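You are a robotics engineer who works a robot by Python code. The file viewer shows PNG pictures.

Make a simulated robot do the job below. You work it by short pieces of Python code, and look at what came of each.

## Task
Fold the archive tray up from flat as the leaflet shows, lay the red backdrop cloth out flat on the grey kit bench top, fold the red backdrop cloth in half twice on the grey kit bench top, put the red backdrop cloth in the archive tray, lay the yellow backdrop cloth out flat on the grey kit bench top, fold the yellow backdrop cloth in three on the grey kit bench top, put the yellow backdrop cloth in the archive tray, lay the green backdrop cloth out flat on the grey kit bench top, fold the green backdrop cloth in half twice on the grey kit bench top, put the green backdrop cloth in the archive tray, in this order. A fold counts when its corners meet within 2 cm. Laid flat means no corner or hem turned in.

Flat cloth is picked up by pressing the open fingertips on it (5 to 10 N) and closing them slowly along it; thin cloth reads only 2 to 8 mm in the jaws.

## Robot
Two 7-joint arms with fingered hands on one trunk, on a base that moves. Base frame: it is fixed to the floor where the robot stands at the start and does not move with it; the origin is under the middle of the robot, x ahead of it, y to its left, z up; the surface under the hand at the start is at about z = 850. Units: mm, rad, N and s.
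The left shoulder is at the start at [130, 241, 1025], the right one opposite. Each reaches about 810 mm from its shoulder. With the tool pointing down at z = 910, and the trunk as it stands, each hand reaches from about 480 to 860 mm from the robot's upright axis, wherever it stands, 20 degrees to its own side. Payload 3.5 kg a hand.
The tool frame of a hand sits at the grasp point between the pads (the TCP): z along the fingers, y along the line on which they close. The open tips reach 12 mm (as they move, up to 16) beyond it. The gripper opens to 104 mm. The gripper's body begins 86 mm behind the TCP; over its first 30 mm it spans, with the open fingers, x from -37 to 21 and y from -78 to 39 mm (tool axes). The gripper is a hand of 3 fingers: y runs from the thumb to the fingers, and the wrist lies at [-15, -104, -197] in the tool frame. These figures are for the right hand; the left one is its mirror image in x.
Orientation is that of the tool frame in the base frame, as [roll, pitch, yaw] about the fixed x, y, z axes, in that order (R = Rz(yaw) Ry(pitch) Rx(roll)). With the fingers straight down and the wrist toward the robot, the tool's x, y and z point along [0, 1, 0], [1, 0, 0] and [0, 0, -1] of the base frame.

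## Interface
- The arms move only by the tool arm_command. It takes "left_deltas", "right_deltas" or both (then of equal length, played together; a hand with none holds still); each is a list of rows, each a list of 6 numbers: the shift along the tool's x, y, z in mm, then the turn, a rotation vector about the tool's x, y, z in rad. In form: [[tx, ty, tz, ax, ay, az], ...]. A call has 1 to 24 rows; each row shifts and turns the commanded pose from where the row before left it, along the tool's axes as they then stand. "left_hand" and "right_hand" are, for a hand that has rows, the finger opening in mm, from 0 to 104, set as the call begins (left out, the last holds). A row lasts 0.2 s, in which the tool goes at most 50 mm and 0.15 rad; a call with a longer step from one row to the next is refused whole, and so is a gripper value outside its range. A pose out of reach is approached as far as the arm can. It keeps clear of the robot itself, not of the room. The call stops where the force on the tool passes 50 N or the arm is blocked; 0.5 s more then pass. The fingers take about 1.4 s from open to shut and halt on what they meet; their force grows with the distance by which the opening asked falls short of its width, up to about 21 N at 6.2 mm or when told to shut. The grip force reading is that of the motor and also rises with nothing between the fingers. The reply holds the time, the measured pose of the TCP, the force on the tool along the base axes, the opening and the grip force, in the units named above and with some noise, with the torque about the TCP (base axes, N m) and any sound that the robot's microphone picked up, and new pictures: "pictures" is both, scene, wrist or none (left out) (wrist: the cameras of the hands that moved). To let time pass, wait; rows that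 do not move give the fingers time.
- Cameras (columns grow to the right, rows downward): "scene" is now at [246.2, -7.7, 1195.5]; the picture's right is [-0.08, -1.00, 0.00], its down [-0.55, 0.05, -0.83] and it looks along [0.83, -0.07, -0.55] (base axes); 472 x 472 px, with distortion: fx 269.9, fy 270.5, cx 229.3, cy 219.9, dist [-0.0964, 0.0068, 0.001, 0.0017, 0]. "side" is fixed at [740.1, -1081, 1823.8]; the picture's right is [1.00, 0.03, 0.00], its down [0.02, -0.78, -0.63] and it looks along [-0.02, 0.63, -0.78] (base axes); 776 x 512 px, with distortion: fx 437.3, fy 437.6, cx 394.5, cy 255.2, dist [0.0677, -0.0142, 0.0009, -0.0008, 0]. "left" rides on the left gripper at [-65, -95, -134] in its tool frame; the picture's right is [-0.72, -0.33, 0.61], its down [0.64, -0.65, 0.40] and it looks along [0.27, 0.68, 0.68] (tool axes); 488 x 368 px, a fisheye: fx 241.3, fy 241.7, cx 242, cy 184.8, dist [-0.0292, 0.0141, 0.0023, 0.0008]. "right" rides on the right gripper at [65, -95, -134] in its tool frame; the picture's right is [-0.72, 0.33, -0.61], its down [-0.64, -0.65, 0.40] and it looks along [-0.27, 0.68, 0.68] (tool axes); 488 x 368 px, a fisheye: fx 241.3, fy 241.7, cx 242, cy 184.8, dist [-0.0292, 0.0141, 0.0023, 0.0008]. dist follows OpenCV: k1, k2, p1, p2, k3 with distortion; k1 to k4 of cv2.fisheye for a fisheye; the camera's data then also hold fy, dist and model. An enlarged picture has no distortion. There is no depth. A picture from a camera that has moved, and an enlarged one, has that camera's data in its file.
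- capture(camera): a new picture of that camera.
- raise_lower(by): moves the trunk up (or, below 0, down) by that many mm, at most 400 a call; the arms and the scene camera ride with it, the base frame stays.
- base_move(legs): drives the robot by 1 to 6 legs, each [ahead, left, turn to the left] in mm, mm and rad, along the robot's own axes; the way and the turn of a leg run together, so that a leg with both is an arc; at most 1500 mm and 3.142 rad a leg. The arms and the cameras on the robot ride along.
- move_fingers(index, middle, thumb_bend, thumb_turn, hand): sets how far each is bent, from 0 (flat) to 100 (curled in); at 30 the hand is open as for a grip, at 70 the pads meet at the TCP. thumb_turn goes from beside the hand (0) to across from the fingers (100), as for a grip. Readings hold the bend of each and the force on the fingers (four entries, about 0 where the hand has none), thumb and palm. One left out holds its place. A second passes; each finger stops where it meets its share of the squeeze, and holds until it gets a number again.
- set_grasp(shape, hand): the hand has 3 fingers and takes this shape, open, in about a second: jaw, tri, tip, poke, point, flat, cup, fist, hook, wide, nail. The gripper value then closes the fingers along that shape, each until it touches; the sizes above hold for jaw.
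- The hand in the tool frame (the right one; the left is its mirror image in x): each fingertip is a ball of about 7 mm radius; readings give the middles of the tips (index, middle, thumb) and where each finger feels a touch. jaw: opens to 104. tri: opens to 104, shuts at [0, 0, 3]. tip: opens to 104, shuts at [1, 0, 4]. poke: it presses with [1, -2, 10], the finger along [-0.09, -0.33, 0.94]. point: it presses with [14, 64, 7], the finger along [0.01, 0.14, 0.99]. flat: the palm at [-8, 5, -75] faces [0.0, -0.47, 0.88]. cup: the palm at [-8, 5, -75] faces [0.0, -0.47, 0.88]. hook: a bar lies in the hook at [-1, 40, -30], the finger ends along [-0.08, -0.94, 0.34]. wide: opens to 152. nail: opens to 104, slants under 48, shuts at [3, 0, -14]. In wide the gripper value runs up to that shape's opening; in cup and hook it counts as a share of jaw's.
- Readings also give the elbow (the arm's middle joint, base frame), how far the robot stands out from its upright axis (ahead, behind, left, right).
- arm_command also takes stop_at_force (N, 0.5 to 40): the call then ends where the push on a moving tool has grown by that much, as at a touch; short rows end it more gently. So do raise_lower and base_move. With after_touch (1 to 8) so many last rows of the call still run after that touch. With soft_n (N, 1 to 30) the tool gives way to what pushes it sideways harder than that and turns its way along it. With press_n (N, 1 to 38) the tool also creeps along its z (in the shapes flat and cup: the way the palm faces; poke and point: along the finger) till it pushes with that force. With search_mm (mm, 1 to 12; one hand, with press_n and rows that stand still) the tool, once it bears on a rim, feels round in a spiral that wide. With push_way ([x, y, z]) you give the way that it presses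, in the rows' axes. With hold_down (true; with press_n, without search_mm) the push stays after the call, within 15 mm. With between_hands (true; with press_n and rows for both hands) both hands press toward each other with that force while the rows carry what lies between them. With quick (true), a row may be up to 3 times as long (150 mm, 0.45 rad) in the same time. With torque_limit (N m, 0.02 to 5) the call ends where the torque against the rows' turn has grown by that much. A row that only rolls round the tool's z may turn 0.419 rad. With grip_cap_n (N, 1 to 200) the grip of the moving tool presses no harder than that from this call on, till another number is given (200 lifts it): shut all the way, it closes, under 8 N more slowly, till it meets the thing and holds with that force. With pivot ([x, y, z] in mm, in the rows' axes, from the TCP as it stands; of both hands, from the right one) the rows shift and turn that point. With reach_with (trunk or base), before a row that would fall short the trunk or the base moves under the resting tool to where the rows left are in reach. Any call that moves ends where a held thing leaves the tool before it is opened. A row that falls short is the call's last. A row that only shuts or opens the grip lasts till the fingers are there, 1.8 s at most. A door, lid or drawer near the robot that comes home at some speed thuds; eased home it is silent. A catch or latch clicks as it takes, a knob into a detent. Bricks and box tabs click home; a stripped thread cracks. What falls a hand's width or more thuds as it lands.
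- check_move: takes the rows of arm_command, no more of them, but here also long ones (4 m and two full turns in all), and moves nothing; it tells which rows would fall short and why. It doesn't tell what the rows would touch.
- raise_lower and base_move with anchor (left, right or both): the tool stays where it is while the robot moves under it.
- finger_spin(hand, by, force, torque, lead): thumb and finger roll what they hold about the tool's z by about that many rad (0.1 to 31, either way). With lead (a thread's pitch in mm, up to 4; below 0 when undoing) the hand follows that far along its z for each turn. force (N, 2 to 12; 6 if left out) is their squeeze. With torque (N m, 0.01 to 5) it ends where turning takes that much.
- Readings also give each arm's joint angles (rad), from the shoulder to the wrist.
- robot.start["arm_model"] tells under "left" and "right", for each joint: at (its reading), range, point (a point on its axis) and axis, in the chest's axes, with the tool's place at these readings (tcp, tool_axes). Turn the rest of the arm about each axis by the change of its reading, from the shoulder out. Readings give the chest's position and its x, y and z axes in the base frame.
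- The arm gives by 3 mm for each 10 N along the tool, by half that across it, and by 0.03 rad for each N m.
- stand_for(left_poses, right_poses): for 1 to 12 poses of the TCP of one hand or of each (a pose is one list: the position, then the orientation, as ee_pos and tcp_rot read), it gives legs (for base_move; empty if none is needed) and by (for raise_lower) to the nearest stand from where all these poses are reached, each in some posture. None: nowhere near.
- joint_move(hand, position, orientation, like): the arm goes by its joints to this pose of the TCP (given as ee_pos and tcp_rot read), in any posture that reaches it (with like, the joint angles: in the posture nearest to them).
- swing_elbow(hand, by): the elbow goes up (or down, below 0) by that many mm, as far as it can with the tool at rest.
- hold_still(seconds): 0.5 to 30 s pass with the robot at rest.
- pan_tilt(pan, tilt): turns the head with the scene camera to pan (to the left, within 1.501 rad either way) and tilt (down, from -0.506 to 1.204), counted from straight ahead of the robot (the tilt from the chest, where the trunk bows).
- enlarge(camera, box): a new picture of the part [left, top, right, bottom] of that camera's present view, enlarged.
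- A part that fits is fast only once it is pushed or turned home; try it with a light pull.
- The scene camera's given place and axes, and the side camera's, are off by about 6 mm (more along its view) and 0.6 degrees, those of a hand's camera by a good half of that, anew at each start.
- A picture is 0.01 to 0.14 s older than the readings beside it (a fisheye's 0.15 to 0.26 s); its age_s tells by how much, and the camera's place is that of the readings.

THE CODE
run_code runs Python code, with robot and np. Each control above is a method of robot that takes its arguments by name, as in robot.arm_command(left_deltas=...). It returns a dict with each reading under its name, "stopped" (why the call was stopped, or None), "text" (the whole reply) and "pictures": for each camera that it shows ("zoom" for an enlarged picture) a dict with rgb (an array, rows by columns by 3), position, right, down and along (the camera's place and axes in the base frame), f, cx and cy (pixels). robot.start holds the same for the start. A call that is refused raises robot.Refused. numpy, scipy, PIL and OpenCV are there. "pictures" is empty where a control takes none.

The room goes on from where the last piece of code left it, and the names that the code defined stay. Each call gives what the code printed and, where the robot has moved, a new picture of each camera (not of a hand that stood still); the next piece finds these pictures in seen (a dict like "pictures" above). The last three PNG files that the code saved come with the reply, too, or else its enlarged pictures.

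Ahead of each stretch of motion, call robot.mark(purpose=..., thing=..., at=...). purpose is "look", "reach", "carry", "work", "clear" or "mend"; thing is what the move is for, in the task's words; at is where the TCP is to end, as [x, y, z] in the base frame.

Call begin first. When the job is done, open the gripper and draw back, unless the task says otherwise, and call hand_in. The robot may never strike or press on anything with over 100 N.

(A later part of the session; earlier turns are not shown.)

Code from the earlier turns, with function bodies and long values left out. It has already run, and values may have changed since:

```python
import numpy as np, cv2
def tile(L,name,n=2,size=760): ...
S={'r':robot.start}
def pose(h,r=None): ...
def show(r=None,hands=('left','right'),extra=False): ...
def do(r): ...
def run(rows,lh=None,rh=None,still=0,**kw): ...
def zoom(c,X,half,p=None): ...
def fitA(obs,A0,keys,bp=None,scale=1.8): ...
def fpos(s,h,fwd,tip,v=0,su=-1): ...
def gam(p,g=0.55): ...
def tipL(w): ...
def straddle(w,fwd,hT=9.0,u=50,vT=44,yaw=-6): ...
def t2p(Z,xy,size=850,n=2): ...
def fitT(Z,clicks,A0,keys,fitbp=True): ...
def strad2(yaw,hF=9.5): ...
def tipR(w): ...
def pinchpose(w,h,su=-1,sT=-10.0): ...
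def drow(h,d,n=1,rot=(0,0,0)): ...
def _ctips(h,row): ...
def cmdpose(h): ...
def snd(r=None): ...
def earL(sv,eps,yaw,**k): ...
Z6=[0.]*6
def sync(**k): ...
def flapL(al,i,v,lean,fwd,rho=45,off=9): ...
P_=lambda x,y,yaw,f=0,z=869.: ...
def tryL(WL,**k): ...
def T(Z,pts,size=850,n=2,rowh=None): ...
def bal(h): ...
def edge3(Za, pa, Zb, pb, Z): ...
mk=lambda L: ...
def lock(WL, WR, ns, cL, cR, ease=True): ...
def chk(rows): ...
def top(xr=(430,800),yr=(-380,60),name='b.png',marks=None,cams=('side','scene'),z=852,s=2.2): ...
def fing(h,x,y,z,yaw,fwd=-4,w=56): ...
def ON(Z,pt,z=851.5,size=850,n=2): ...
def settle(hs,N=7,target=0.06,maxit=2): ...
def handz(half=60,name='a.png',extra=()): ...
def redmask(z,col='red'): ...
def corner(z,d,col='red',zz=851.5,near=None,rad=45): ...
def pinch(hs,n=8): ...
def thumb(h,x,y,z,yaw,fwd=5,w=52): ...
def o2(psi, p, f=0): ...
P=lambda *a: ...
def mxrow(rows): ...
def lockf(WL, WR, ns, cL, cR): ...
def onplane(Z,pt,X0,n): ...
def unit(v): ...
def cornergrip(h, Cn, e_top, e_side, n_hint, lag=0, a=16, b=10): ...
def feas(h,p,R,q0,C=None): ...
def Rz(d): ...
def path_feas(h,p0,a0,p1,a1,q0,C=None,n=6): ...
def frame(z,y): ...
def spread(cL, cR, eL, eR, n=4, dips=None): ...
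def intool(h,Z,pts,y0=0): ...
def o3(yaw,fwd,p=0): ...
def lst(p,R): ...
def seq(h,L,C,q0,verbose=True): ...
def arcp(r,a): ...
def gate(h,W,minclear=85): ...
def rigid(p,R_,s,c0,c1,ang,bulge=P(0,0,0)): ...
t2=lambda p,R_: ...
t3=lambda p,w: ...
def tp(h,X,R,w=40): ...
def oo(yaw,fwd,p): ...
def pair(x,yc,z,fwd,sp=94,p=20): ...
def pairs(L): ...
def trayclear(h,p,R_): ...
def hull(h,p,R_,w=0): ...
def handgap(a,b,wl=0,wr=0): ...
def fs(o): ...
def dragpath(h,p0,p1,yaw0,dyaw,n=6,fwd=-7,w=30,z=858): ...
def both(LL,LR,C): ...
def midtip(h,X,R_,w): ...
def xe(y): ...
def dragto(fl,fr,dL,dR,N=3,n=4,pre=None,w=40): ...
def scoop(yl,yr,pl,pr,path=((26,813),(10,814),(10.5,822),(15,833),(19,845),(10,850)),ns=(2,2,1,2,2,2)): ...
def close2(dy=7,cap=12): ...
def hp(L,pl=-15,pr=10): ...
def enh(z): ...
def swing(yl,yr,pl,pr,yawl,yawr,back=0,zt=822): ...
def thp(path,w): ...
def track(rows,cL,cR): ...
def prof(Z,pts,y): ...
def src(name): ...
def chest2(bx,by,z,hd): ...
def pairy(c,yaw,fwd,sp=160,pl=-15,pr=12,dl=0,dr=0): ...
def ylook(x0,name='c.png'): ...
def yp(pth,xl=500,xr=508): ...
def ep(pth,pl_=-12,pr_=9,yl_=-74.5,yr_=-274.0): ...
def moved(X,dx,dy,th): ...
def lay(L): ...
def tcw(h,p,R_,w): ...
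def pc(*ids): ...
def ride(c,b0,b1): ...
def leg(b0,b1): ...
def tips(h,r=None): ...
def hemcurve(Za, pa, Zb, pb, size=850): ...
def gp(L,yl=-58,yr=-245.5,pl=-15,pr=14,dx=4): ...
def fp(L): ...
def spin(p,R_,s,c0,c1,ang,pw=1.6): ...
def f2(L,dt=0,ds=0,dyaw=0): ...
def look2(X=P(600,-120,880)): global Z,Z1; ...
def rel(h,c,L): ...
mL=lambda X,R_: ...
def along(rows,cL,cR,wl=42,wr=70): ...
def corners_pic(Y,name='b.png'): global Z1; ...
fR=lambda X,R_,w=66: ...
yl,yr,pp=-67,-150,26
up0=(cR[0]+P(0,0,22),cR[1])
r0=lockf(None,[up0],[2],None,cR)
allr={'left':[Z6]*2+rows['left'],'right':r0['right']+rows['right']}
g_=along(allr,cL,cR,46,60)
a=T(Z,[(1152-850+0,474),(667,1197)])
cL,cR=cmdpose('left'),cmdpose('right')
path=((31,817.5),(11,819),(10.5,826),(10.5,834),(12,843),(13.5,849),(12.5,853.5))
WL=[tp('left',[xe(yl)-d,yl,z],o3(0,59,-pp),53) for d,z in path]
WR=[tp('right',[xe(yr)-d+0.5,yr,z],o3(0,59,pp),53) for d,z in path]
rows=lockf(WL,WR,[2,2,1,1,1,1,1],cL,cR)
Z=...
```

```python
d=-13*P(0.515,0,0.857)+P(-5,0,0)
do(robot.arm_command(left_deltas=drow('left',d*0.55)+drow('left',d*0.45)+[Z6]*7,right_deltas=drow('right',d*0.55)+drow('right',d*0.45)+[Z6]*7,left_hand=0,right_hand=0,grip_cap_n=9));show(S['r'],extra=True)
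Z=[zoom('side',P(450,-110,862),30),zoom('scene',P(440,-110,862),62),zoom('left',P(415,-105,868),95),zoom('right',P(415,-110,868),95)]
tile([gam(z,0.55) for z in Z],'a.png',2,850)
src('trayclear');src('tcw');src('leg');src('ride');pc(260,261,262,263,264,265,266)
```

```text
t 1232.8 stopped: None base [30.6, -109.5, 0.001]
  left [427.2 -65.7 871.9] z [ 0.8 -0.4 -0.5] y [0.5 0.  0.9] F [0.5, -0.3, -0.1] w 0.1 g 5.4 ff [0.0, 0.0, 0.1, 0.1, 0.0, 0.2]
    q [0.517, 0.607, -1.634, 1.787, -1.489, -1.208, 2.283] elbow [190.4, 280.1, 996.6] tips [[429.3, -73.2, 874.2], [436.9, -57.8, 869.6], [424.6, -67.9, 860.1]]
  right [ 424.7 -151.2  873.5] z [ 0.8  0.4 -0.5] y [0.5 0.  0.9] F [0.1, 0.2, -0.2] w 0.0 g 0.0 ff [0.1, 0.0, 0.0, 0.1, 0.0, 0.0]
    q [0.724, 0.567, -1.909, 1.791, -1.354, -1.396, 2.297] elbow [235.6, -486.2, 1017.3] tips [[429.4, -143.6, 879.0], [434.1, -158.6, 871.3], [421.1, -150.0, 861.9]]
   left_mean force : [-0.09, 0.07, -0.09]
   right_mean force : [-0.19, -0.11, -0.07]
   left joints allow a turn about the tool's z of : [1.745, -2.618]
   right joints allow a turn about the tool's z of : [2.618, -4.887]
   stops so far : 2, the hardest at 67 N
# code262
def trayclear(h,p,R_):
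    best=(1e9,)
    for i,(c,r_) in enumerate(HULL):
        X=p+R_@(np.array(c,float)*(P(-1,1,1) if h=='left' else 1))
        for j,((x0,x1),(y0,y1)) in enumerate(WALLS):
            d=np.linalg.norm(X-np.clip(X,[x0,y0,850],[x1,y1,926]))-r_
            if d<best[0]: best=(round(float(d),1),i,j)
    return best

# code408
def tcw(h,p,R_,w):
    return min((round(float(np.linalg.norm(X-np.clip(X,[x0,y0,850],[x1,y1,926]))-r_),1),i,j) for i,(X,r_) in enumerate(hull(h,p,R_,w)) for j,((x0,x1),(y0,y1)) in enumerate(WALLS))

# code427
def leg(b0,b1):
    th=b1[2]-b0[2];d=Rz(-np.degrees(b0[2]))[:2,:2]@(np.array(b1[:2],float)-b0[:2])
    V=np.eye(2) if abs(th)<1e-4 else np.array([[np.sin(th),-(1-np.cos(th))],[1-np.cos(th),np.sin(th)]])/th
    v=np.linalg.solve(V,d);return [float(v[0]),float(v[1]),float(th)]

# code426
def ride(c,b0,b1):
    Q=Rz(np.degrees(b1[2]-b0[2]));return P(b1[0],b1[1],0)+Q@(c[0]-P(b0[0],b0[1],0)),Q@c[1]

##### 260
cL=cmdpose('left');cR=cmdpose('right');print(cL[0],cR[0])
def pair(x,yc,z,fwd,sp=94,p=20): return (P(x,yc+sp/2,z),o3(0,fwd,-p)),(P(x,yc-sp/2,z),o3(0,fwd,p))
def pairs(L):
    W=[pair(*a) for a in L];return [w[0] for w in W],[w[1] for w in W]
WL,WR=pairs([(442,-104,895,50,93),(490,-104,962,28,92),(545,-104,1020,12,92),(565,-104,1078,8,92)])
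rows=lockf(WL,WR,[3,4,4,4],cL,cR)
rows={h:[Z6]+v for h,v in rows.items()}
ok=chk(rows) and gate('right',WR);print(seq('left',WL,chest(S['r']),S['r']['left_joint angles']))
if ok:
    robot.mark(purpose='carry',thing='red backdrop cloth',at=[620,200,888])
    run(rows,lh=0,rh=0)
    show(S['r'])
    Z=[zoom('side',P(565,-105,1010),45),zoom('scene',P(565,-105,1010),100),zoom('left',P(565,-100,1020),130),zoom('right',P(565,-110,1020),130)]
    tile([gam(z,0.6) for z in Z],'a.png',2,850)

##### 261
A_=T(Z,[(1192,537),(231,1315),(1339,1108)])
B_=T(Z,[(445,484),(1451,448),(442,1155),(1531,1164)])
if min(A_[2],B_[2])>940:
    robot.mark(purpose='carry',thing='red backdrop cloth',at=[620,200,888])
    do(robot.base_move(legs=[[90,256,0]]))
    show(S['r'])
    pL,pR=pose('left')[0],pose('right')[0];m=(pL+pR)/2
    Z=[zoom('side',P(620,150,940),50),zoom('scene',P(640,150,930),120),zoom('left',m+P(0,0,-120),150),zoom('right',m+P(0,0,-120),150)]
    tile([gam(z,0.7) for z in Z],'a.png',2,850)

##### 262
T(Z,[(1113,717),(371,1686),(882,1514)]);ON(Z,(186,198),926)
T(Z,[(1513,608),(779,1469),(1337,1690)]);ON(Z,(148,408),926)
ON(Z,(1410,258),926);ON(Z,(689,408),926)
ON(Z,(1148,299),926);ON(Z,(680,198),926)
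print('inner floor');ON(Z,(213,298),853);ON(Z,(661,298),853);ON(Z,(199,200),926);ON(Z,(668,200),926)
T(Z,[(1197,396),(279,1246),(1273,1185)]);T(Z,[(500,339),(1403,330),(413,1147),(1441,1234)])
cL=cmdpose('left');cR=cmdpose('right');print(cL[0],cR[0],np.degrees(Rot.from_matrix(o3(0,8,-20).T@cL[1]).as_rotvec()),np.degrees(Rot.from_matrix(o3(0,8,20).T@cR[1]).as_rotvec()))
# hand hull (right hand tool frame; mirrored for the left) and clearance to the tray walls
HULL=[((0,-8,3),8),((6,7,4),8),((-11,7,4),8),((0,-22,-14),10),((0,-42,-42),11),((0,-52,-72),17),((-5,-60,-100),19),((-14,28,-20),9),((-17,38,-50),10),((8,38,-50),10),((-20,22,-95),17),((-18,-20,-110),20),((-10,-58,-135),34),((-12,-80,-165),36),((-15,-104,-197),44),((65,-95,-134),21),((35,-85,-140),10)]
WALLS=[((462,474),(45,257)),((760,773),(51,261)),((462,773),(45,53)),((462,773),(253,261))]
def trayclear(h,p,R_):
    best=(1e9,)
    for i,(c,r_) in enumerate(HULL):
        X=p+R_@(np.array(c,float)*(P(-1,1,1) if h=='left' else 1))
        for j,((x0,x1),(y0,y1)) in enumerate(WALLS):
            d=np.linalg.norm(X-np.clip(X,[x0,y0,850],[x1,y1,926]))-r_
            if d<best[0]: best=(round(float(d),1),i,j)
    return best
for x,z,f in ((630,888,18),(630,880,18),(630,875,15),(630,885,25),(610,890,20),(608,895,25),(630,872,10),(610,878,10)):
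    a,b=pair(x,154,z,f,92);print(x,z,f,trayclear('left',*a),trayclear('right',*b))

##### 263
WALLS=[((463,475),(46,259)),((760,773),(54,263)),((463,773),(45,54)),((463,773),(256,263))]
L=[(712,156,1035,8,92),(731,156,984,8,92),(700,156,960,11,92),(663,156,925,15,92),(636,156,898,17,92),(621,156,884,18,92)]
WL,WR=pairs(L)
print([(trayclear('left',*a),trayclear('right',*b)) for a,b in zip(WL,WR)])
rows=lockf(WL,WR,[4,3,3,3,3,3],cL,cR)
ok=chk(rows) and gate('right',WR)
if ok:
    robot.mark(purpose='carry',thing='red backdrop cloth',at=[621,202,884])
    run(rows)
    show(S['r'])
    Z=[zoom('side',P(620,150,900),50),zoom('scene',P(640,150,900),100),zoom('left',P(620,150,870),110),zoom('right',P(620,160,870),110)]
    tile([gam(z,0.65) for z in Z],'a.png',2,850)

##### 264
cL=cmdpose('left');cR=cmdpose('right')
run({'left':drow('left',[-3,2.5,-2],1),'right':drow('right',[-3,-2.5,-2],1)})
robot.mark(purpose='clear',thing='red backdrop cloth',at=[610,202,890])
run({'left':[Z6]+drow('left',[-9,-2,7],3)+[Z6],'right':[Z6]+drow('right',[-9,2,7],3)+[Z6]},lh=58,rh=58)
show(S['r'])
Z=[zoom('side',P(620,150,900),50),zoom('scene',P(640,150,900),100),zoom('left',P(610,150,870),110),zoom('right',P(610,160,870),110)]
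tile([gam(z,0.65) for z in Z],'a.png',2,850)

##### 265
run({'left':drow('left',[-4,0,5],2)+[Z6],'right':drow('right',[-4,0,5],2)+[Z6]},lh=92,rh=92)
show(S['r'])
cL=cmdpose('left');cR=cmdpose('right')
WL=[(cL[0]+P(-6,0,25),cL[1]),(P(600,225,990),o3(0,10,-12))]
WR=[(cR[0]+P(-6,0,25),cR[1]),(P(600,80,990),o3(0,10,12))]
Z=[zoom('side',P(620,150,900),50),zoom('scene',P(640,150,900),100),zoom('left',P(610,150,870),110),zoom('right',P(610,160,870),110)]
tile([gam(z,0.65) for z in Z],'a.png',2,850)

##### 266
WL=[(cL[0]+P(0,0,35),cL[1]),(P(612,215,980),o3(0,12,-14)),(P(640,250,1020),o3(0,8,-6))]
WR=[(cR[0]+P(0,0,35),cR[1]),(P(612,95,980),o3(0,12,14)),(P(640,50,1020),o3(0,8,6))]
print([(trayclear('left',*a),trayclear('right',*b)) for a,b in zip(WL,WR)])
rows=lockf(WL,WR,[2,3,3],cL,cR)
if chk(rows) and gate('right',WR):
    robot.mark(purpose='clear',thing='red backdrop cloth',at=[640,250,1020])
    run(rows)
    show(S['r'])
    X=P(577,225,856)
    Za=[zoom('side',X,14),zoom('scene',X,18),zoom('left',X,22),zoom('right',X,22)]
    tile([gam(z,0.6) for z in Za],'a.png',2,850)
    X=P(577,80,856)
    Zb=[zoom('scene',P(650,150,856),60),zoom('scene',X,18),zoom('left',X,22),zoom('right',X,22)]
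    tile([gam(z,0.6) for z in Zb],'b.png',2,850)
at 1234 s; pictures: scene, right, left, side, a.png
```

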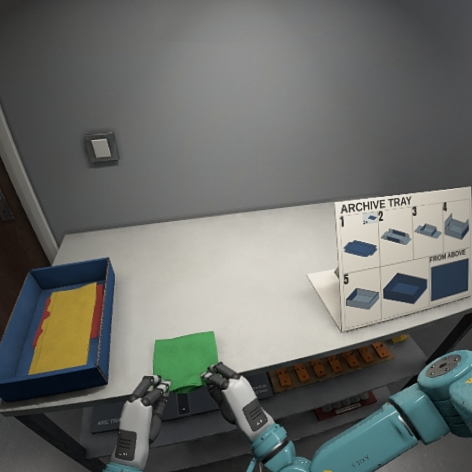

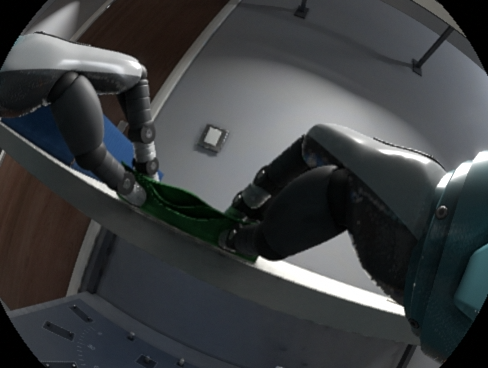

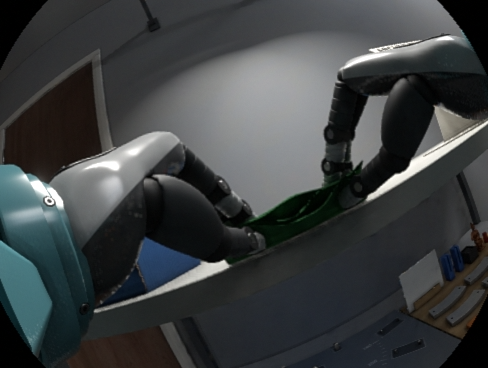

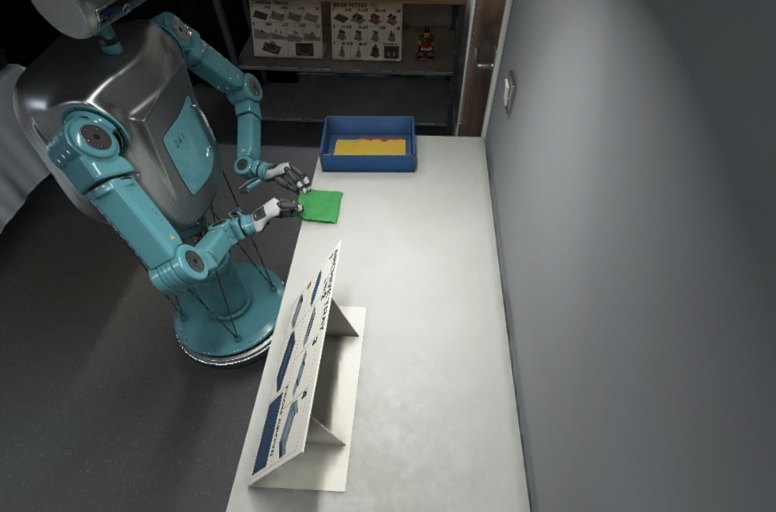

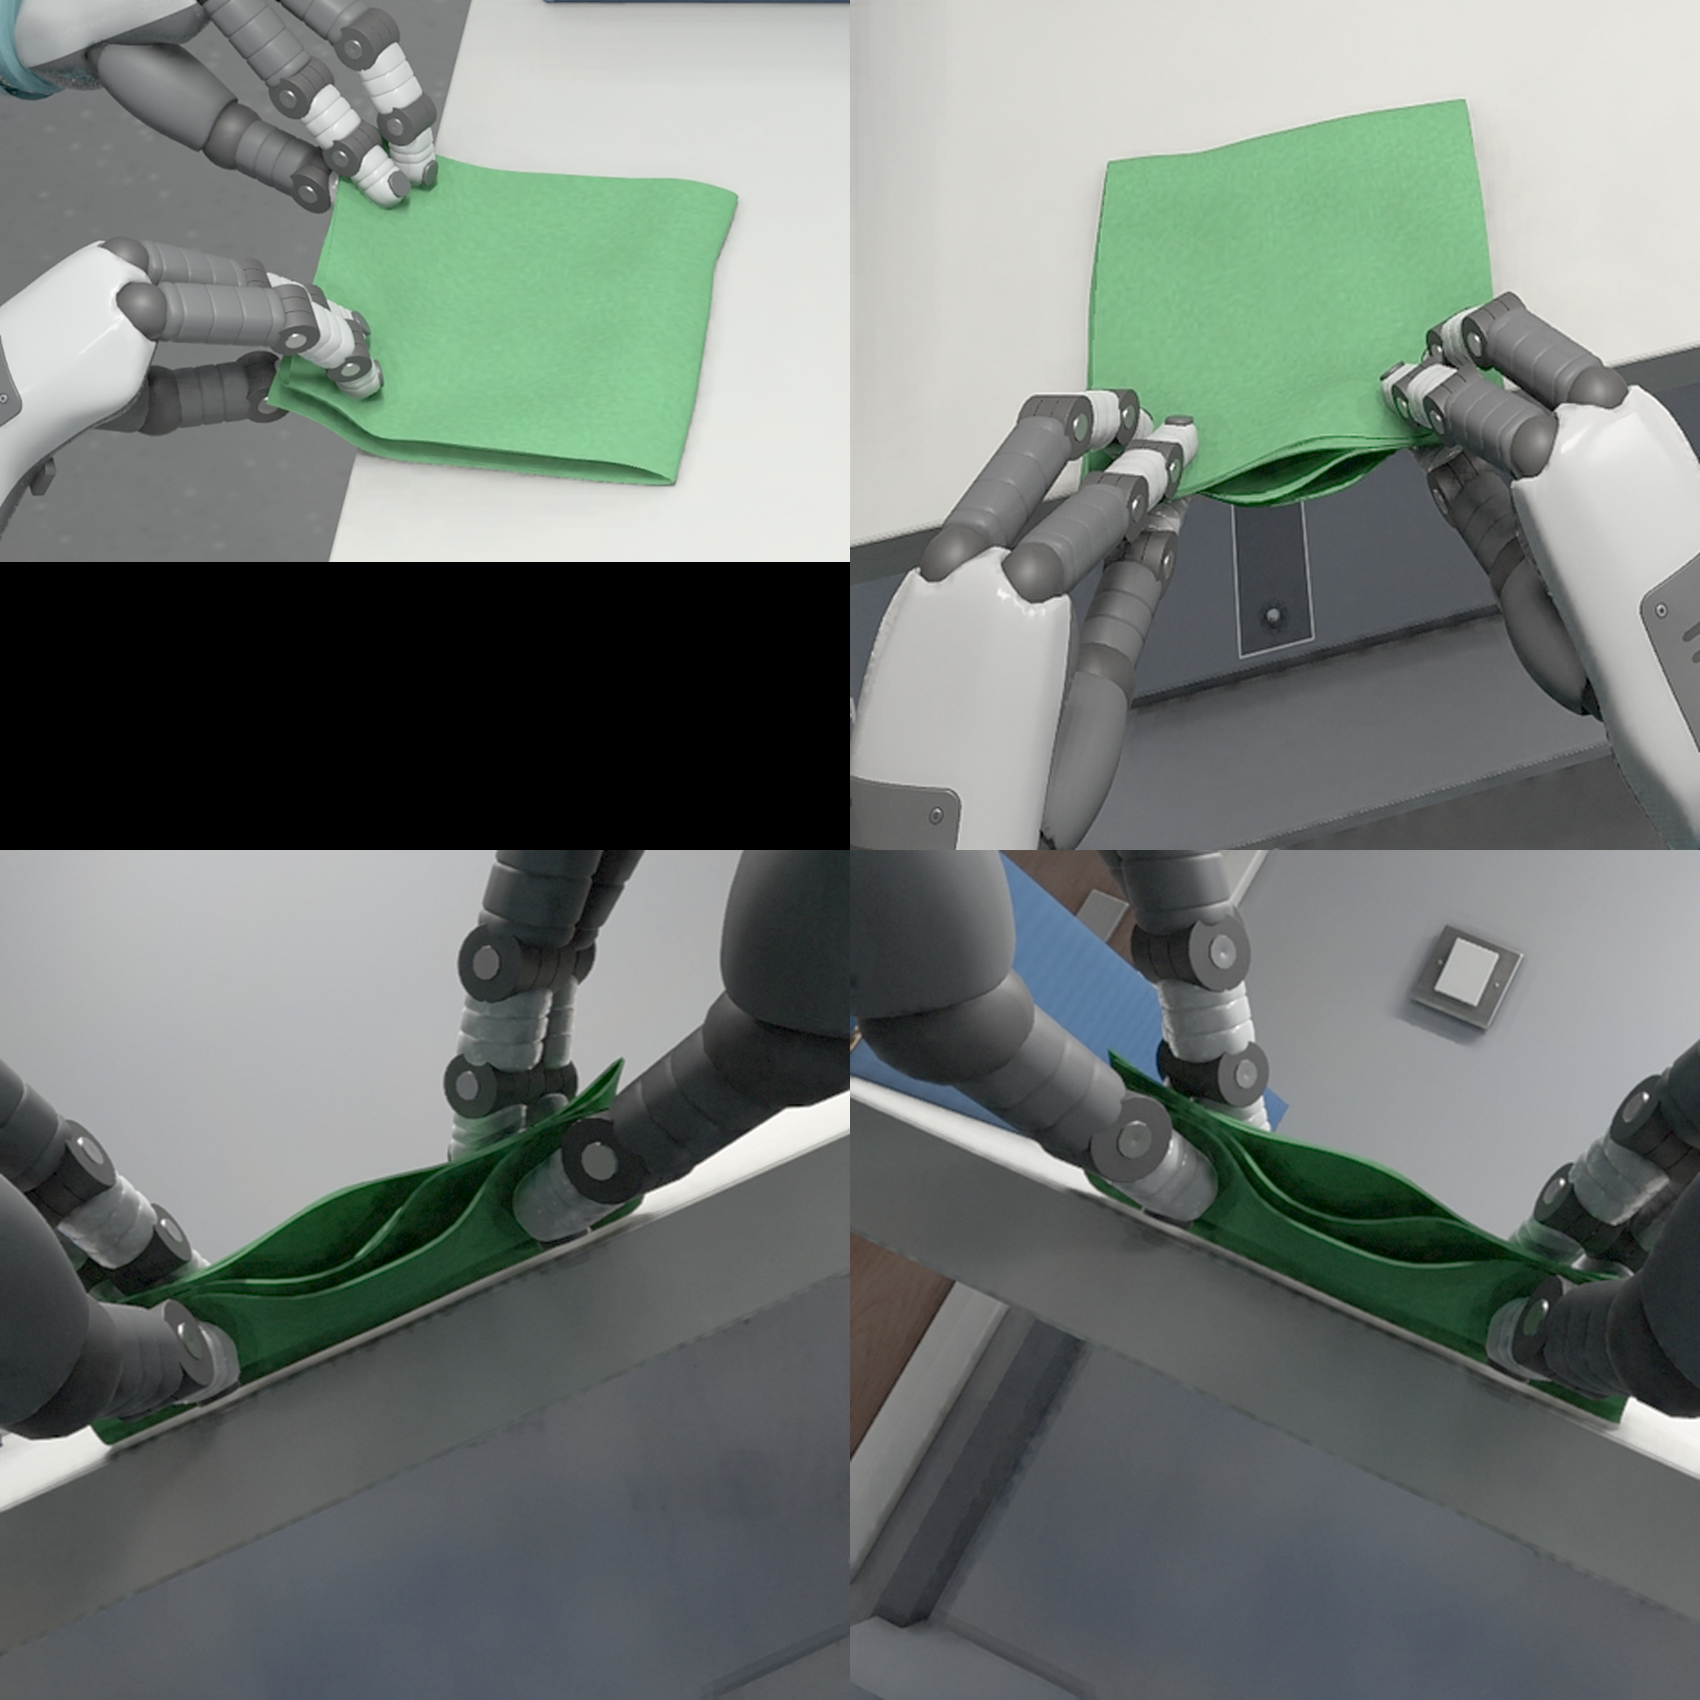

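```python
cL,cR=cmdpose('left'),cmdpose('right');print(cL[0],cR[0])
yc=(cL[0][1]+cR[0][1])/2;sp_g=cL[0][1]-cR[0][1];dxl=(cL[0][0]-cR[0][0])/2
def pg(L,yc): return [(P(x+dxl,yc+sp_g/2,z),o3(0,f,-26)) for x,z,f in L],[(P(x-dxl,yc-sp_g/2,z),o3(0,f,26)) for x,z,f in L]
WL,WR=pg([(440,893,50),(480,945,28),(525,992,12),(555,1064,8)],yc)
rows=lockf(WL,WR,[3,4,4,4],cL,cR)
if chk(rows) and gate('right',WR):
    robot.mark(purpose='carry',thing='green backdrop cloth',at=[638,160,890])
    run({h:[Z6]+v[:2] for h,v in rows.items()});show(S['r'])
    if min(S['r']['left_grasp_force'],S['r']['right_grasp_force'])>4 and not S['r']['stopped']:
        run({h:v[2:] for h,v in rows.items()},still=1);show(S['r'])
    m=(pose('left')[0]+pose('right')[0])/2+P(0,0,-55)
    Z=[zoom('side',m,42),zoom('scene',m,95),zoom('left',m,130),zoom('right',m,130)]
    tile([gam(z,0.6) for z in Z],'a.png',2,850)
```

```text
[426.6 -66.1 872.3] [ 423.5 -150.8  870.8]
15 rows [(np.float64(21.4), np.float64(0.106)), (np.float64(21.4), np.float64(0.106))] every row is in reach
left fingertips at the last pose, as now bent (base frame): [[560.0, -73.0, 1063.0], [562.0, -59.0, 1055.0], [545.0, -68.0, 1059.0]]
right fingertips at the last pose, as now bent (base frame): [[559.0, -144.0, 1065.0], [558.0, -158.0, 1057.0], [543.0, -149.0, 1060.0]]
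right [(0.0, 0.0, 0.54, 4.0, 262.0), (0.0, 0.0, 0.3, 4.0, 258.0), (0.0, 0.0, 0.39, 4.0, 254.0), (0.0, 0.0, 0.49, 4.0, 264.0)]
t 1235.3 stopped: None base [30.6, -109.5, 0.001]
  left [435.9 -66.8 885.9] z [ 0.7 -0.4 -0.5] y [0.6 0.  0.8] F [-0.6, -0.1, -0.2] w 0.1 g 8.9 ff [0.0, 0.0, 0.0, 0.1, 0.0, 0.1]
  right [ 433.5 -149.6  887.1] z [ 0.7  0.4 -0.5] y [0.6 0.  0.8] F [-0.2, -0.9, -0.7] w 0.0 g 8.7 ff [0.0, 0.0, 0.0, 0.0, 0.0, 0.0]
   left joints allow a turn about the tool's z of : [2.443, -2.443]
   right joints allow a turn about the tool's z of : [2.618, -2.443]
   stops so far : 2, the hardest at 67 N
t 1238.6 stopped: None base [30.6, -109.5, 0.001]
  left [ 556.   -68.3 1064.3] z [ 0.1 -0.4 -0.9] y [1.  0.  0.1] F [-0.1, -0.9, -0.2] w 0.1 g 8.5 ff [0.1, 0.1, 0.1, 0.0, 0.1, 0.0]
  right [ 554.1 -150.6 1065.8] z [ 0.1  0.4 -0.9] y [ 1.  -0.   0.1] F [0.1, 0.5, 0.8] w 0.0 g 9.1 ff [0.1, 0.0, 0.1, 0.0, 0.1, 0.0]
   left joints allow a turn about the tool's z of : [0.698, -1.92]
   right joints allow a turn about the tool's z of : [1.92, -0.698]
   stops so far : 2, the hardest at 67 N
at 1239 s; pictures: scene, right, left, side, a.png
```

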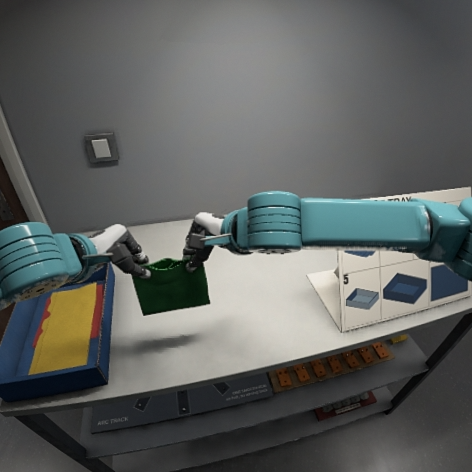

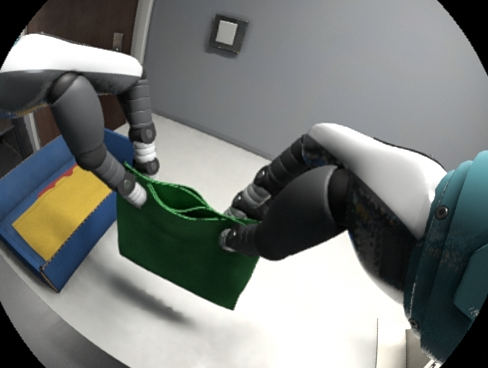

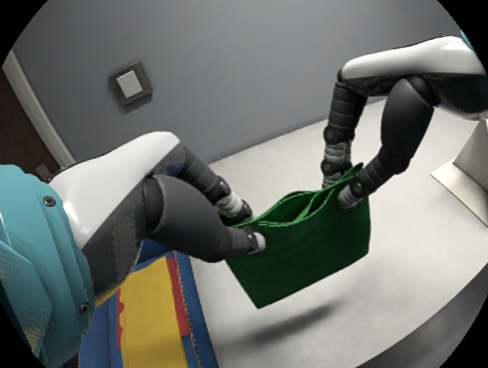

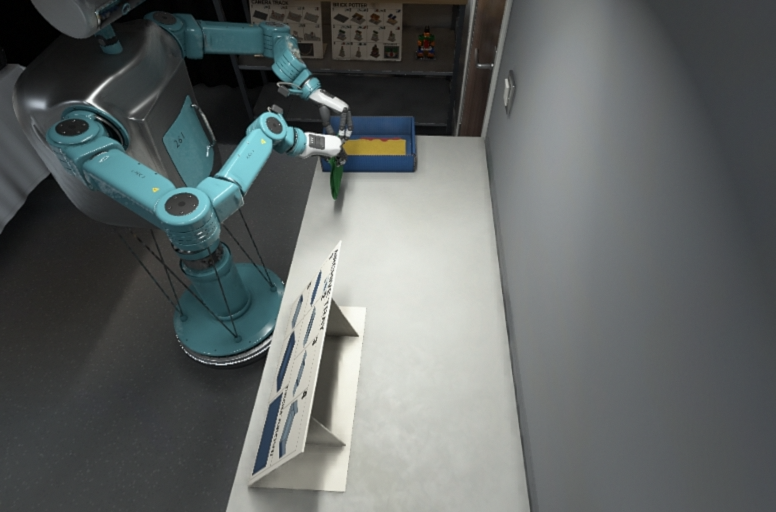

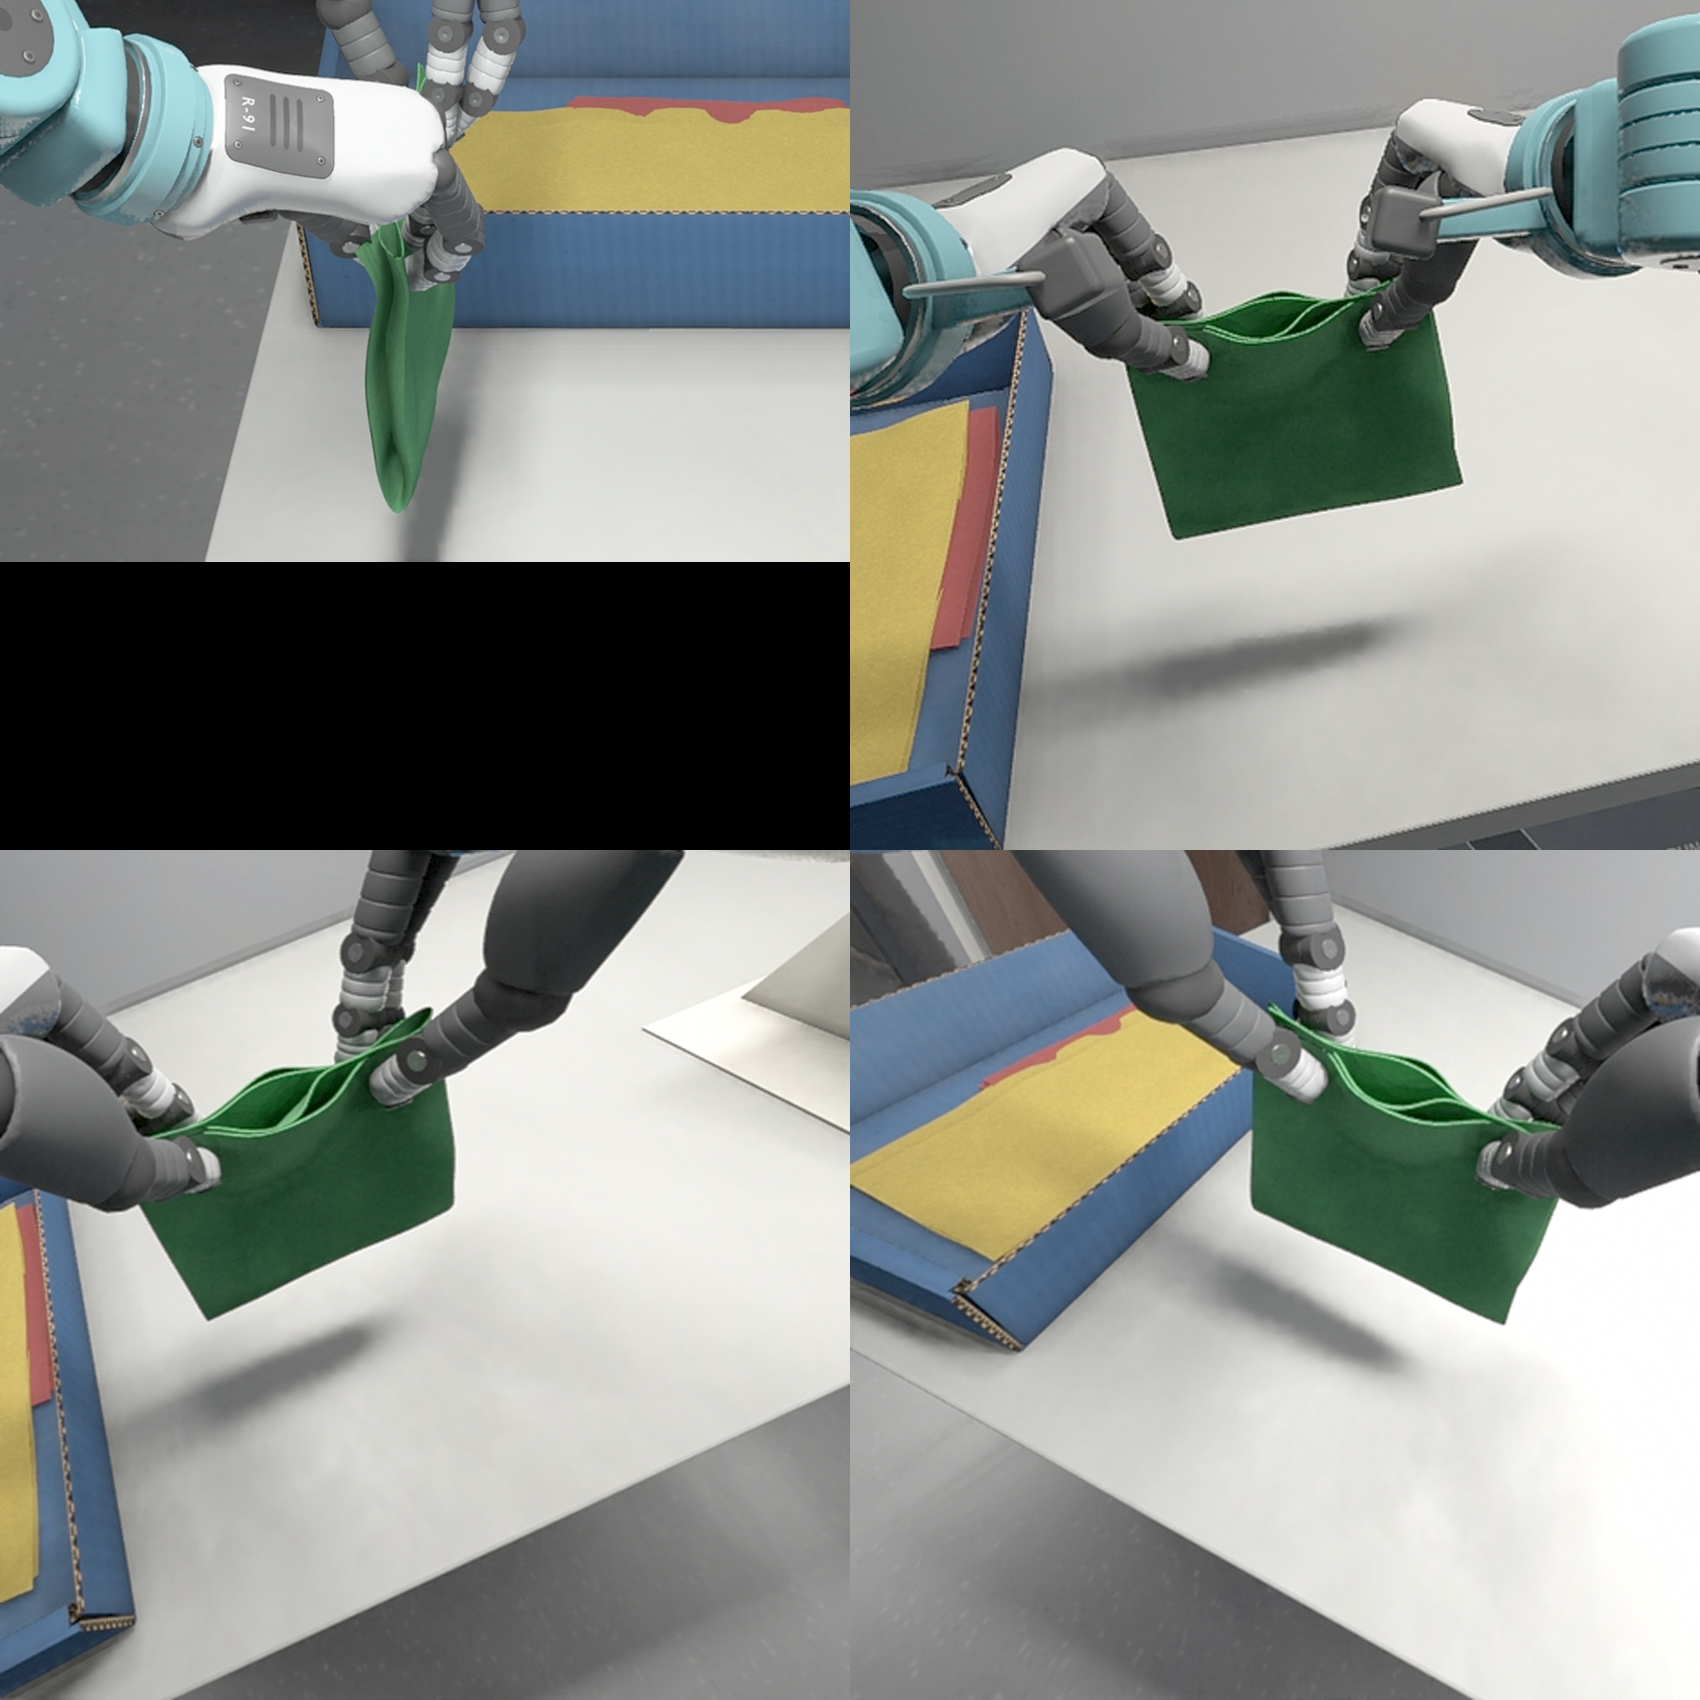

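```python
A_=T(Z,[(1176,539),(208,1320),(1254,1210)])
B_=T(Z,[(398,512),(1463,483),(452,1206),(1505,1324)])
m0=(pose('left')[0]+pose('right')[0])/2;print(A_-m0,B_-m0)
if min(A_[2],B_[2])>940:
    do(robot.base_move(legs=[[52,269,0]]))
    show(S['r'])
    m=(pose('left')[0]+pose('right')[0])/2
    Z=[zoom('side',P(620,150,940),50),zoom('scene',P(640,150,930),120),zoom('left',m+P(0,0,-120),150),zoom('right',m+P(0,0,-120),150)]
    tile([gam(z,0.7) for z in Z],'a.png',2,850)
```

```text
[538.9 -43.7 956. ] [1.9 0.3 2. ] [[619.4, -25.6], [581.9, -33.8], [583.9, 4.7]]
[ 542.8 -182.6  948.6] [1.  0.9 1.9 1.3] [[521.7, -82.4], [617.7, -193.1], [582.0, -229.7], [584.2, -193.9]]
[ -16.2   65.8 -109. ] [ -12.3  -73.1 -116.5]
t 1241.1 stopped: None base [79.2, 156.5, 0.0]
  left [ 609.   200.4 1063.5] z [ 0.1 -0.4 -0.9] y [1.  0.  0.1] F [-0.4, 0.2, 0.6] w 0.1 g 9.0 ff [0.0, 0.0, 0.0, 0.0, 0.0, 0.1]
  right [ 607.   115.5 1066.1] z [ 0.1  0.4 -0.9] y [ 1.  -0.   0.1] F [-0.2, 0.7, -0.5] w 0.0 g 9.2 ff [0.1, 0.1, 0.0, 0.1, 0.1, 0.0]
   stops so far : 2, the hardest at 67 N
at 1242 s; pictures: scene, right, left, side, a.png
```

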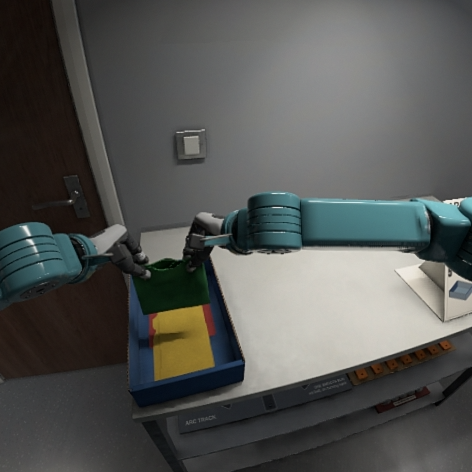

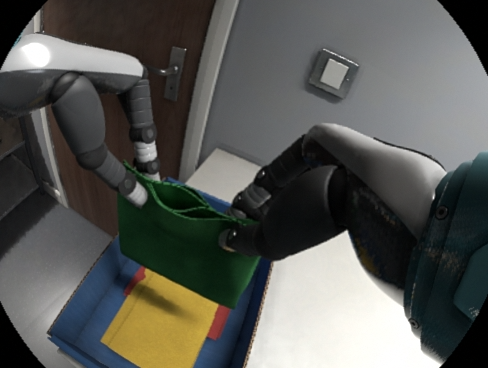

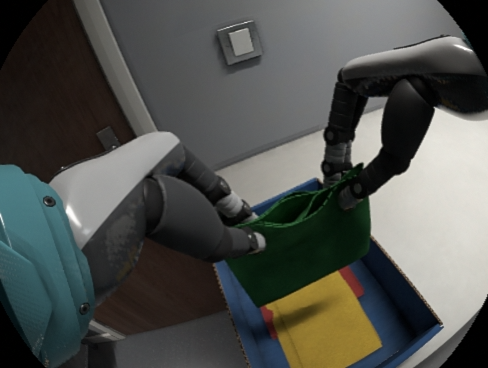

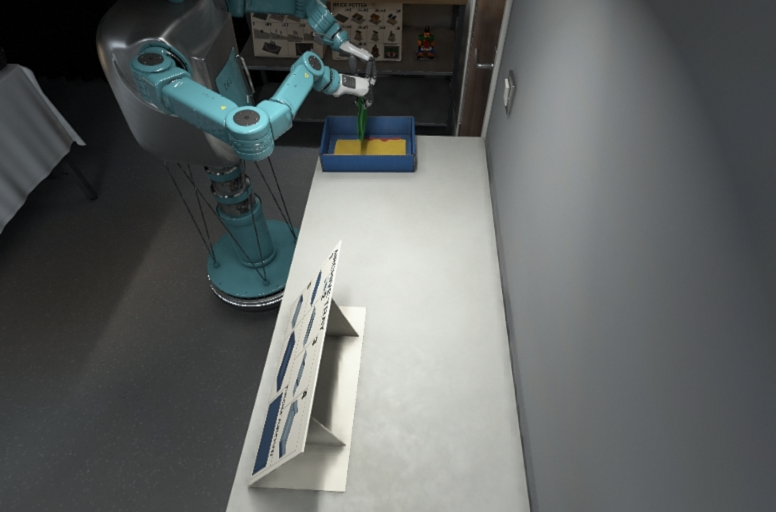

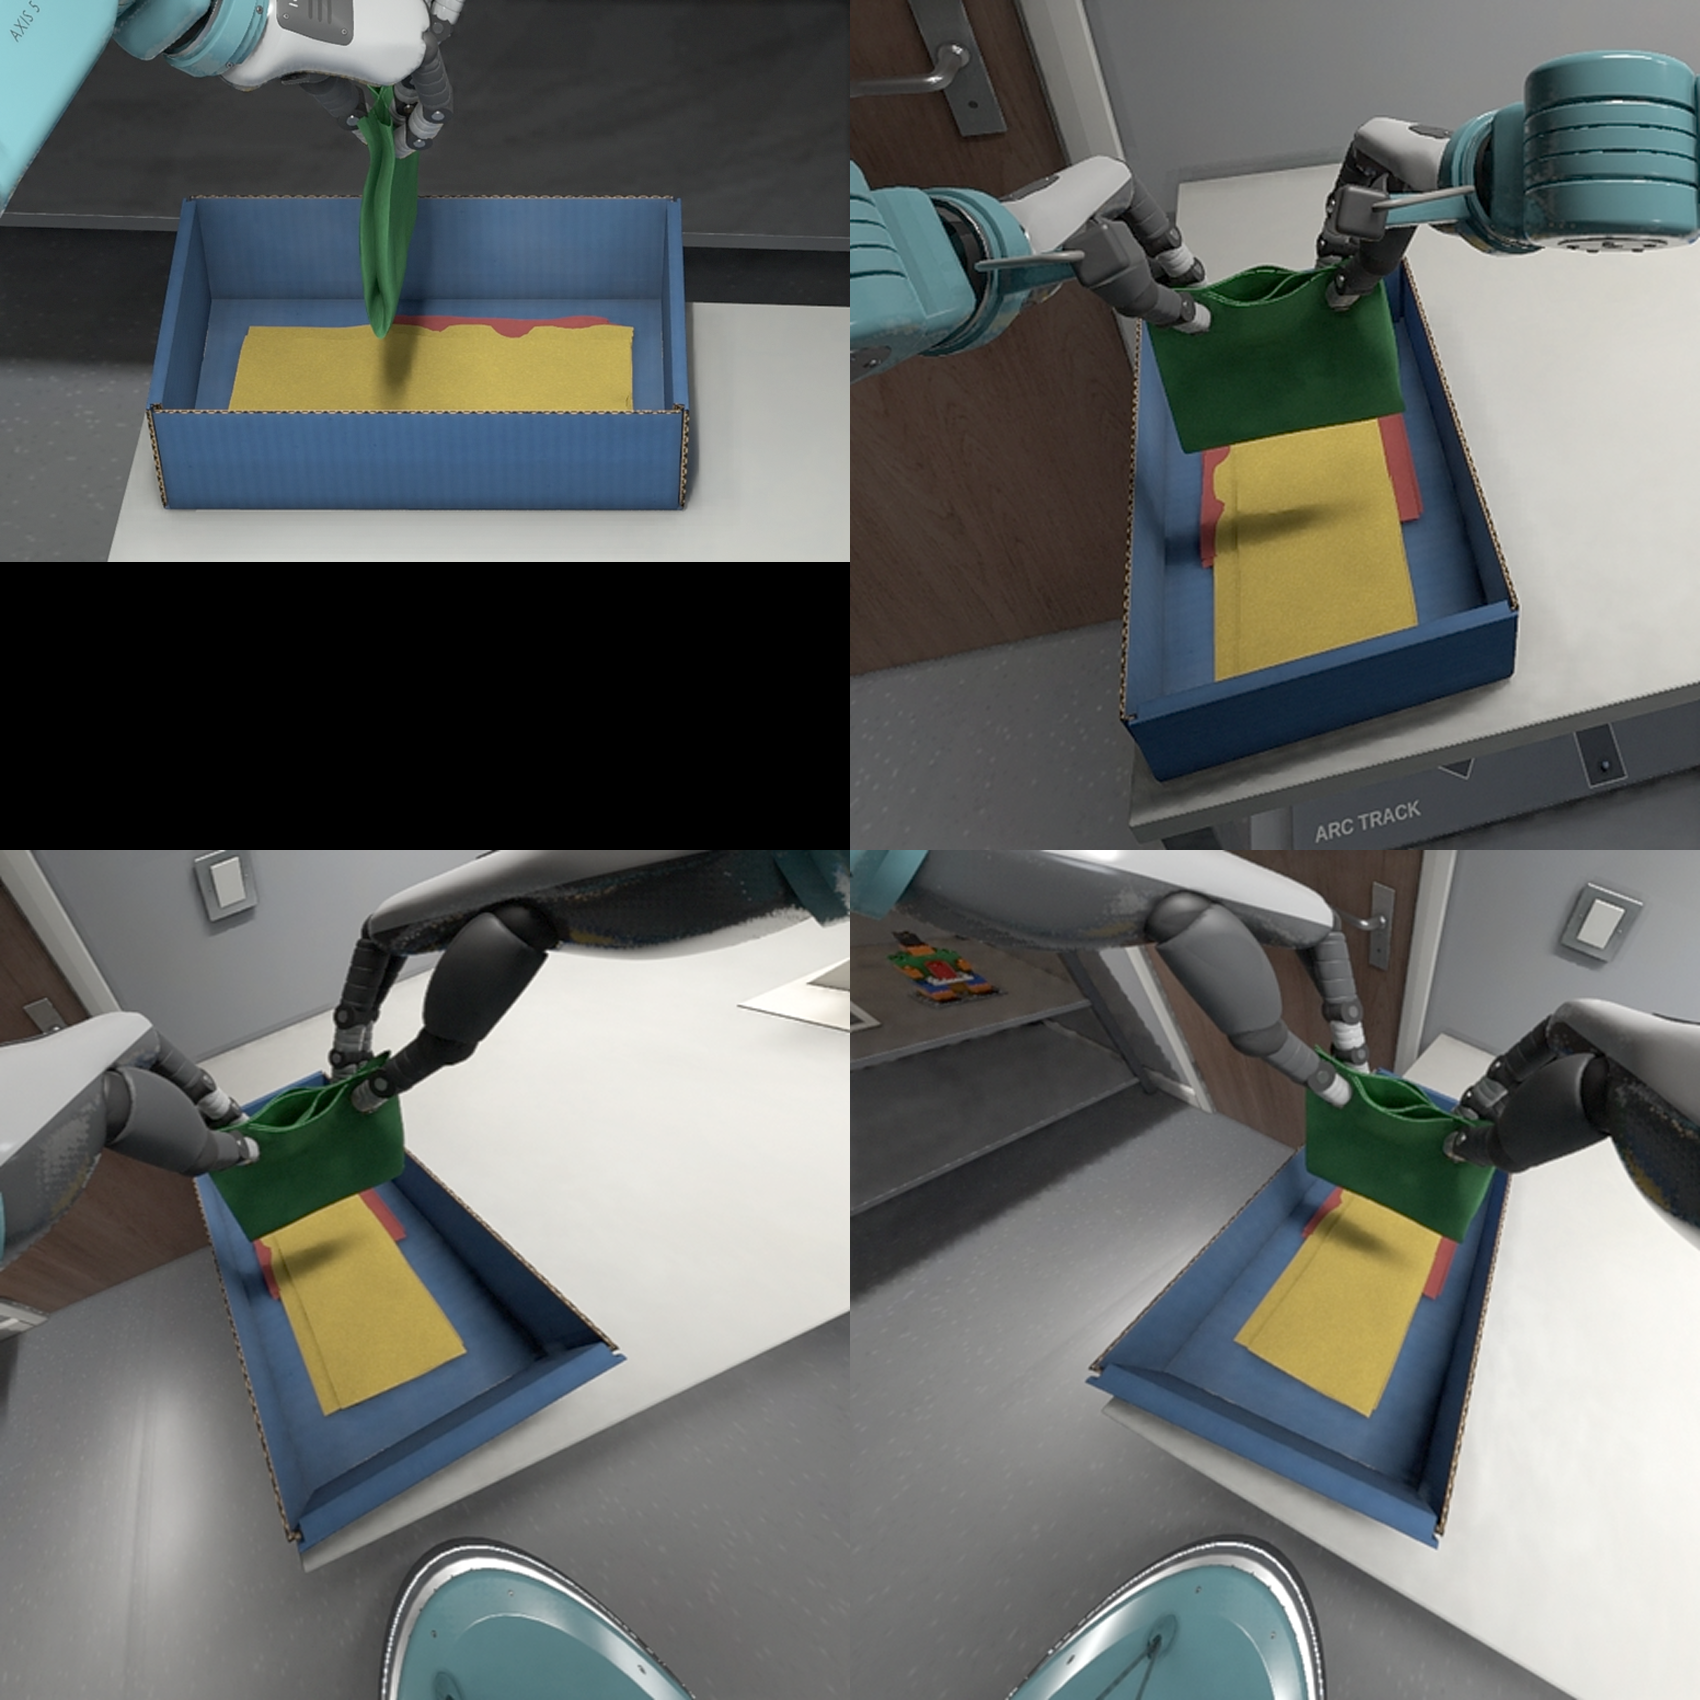

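```python
cL,cR=cmdpose('left'),cmdpose('right');print(cL[0],cR[0])
sp_g=cL[0][1]-cR[0][1];dxl=(cL[0][0]-cR[0][0])/2
L=[(715,1030,12),(740,986,14),(715,967,16),(690,949,19),(665,923,23),(649,904,26),(638,891,28)]
WL,WR=pg(L,162)
print([(tcw('left',*a,0)[0],tcw('right',*b,0)[0]) for a,b in zip(WL,WR)])
rows=lockf(WL,WR,[5,4,2,2,3,2,2],cL,cR)
if chk(rows) and gate('right',WR):
    robot.mark(purpose='carry',thing='green backdrop cloth',at=[638,204,891])
    k=13
    run({h:v[:k] for h,v in rows.items()});show(S['r'])
    Z=[zoom('side',P(680,150,910),36),zoom('scene',P(680,155,900),70),zoom('left',P(690,160,890),110),zoom('right',P(690,160,890),110)]
    tile([gam(z,0.65) for z in Z],'a.png',2,850)
```

```text
[ 609.2  201.  1064.4] [ 606.7  116.9 1066.3]
[(95.4, 96.2), (46.4, 46.9), (41.2, 42.9), (39.1, 52.4), (24.6, 33.0), (7.4, 16.2), (-4.3, 3.7)]
20 rows [(np.float64(29.2), np.float64(0.027)), (np.float64(29.3), np.float64(0.027))] every row is in reach
left fingertips at the last pose, as now bent (base frame): [[642.0, 198.0, 891.0], [646.0, 212.0, 884.0], [629.0, 202.0, 882.0]]
right fingertips at the last pose, as now bent (base frame): [[641.0, 127.0, 892.0], [643.0, 113.0, 884.0], [628.0, 122.0, 882.0]]
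right [(0.0, 0.0, 0.91, 2.0, 344.0), (0.0, 0.0, 0.84, 2.0, 350.0), (0.0, 0.0, 0.89, 2.0, 339.0), (0.0, 0.0, 0.9, 4.0, 330.0), (0.0, 0.0, 0.83, 4.0, 327.0), (0.0, 0.0, 0.81, 4.0, 327.0), (0.0, 0.0, 0.81, 4.0, 329.0)]
t 1245.3 stopped: None base [79.3, 156.8, 0.0]
  left [690.3 204.7 948.7] z [ 0.3 -0.4 -0.8] y [0.9 0.  0.3] F [0.8, -0.1, -0.7] w 0.1 g 9.1 ff [0.1, 0.1, 0.1, 0.0, 0.1, 0.1]
  right [688.2 120.7 948.2] z [ 0.3  0.4 -0.8] y [ 0.9 -0.   0.3] F [0.5, 0.7, -0.6] w 0.0 g 9.3 ff [0.0, 0.0, 0.1, 0.0, 0.0, 0.0]
   left joints allow a turn about the tool's z of : [1.92, -2.269]
   right joints allow a turn about the tool's z of : [2.269, -1.92]
   stops so far : 2, the hardest at 67 N
at 1246 s; pictures: scene, right, left, side, a.png
```

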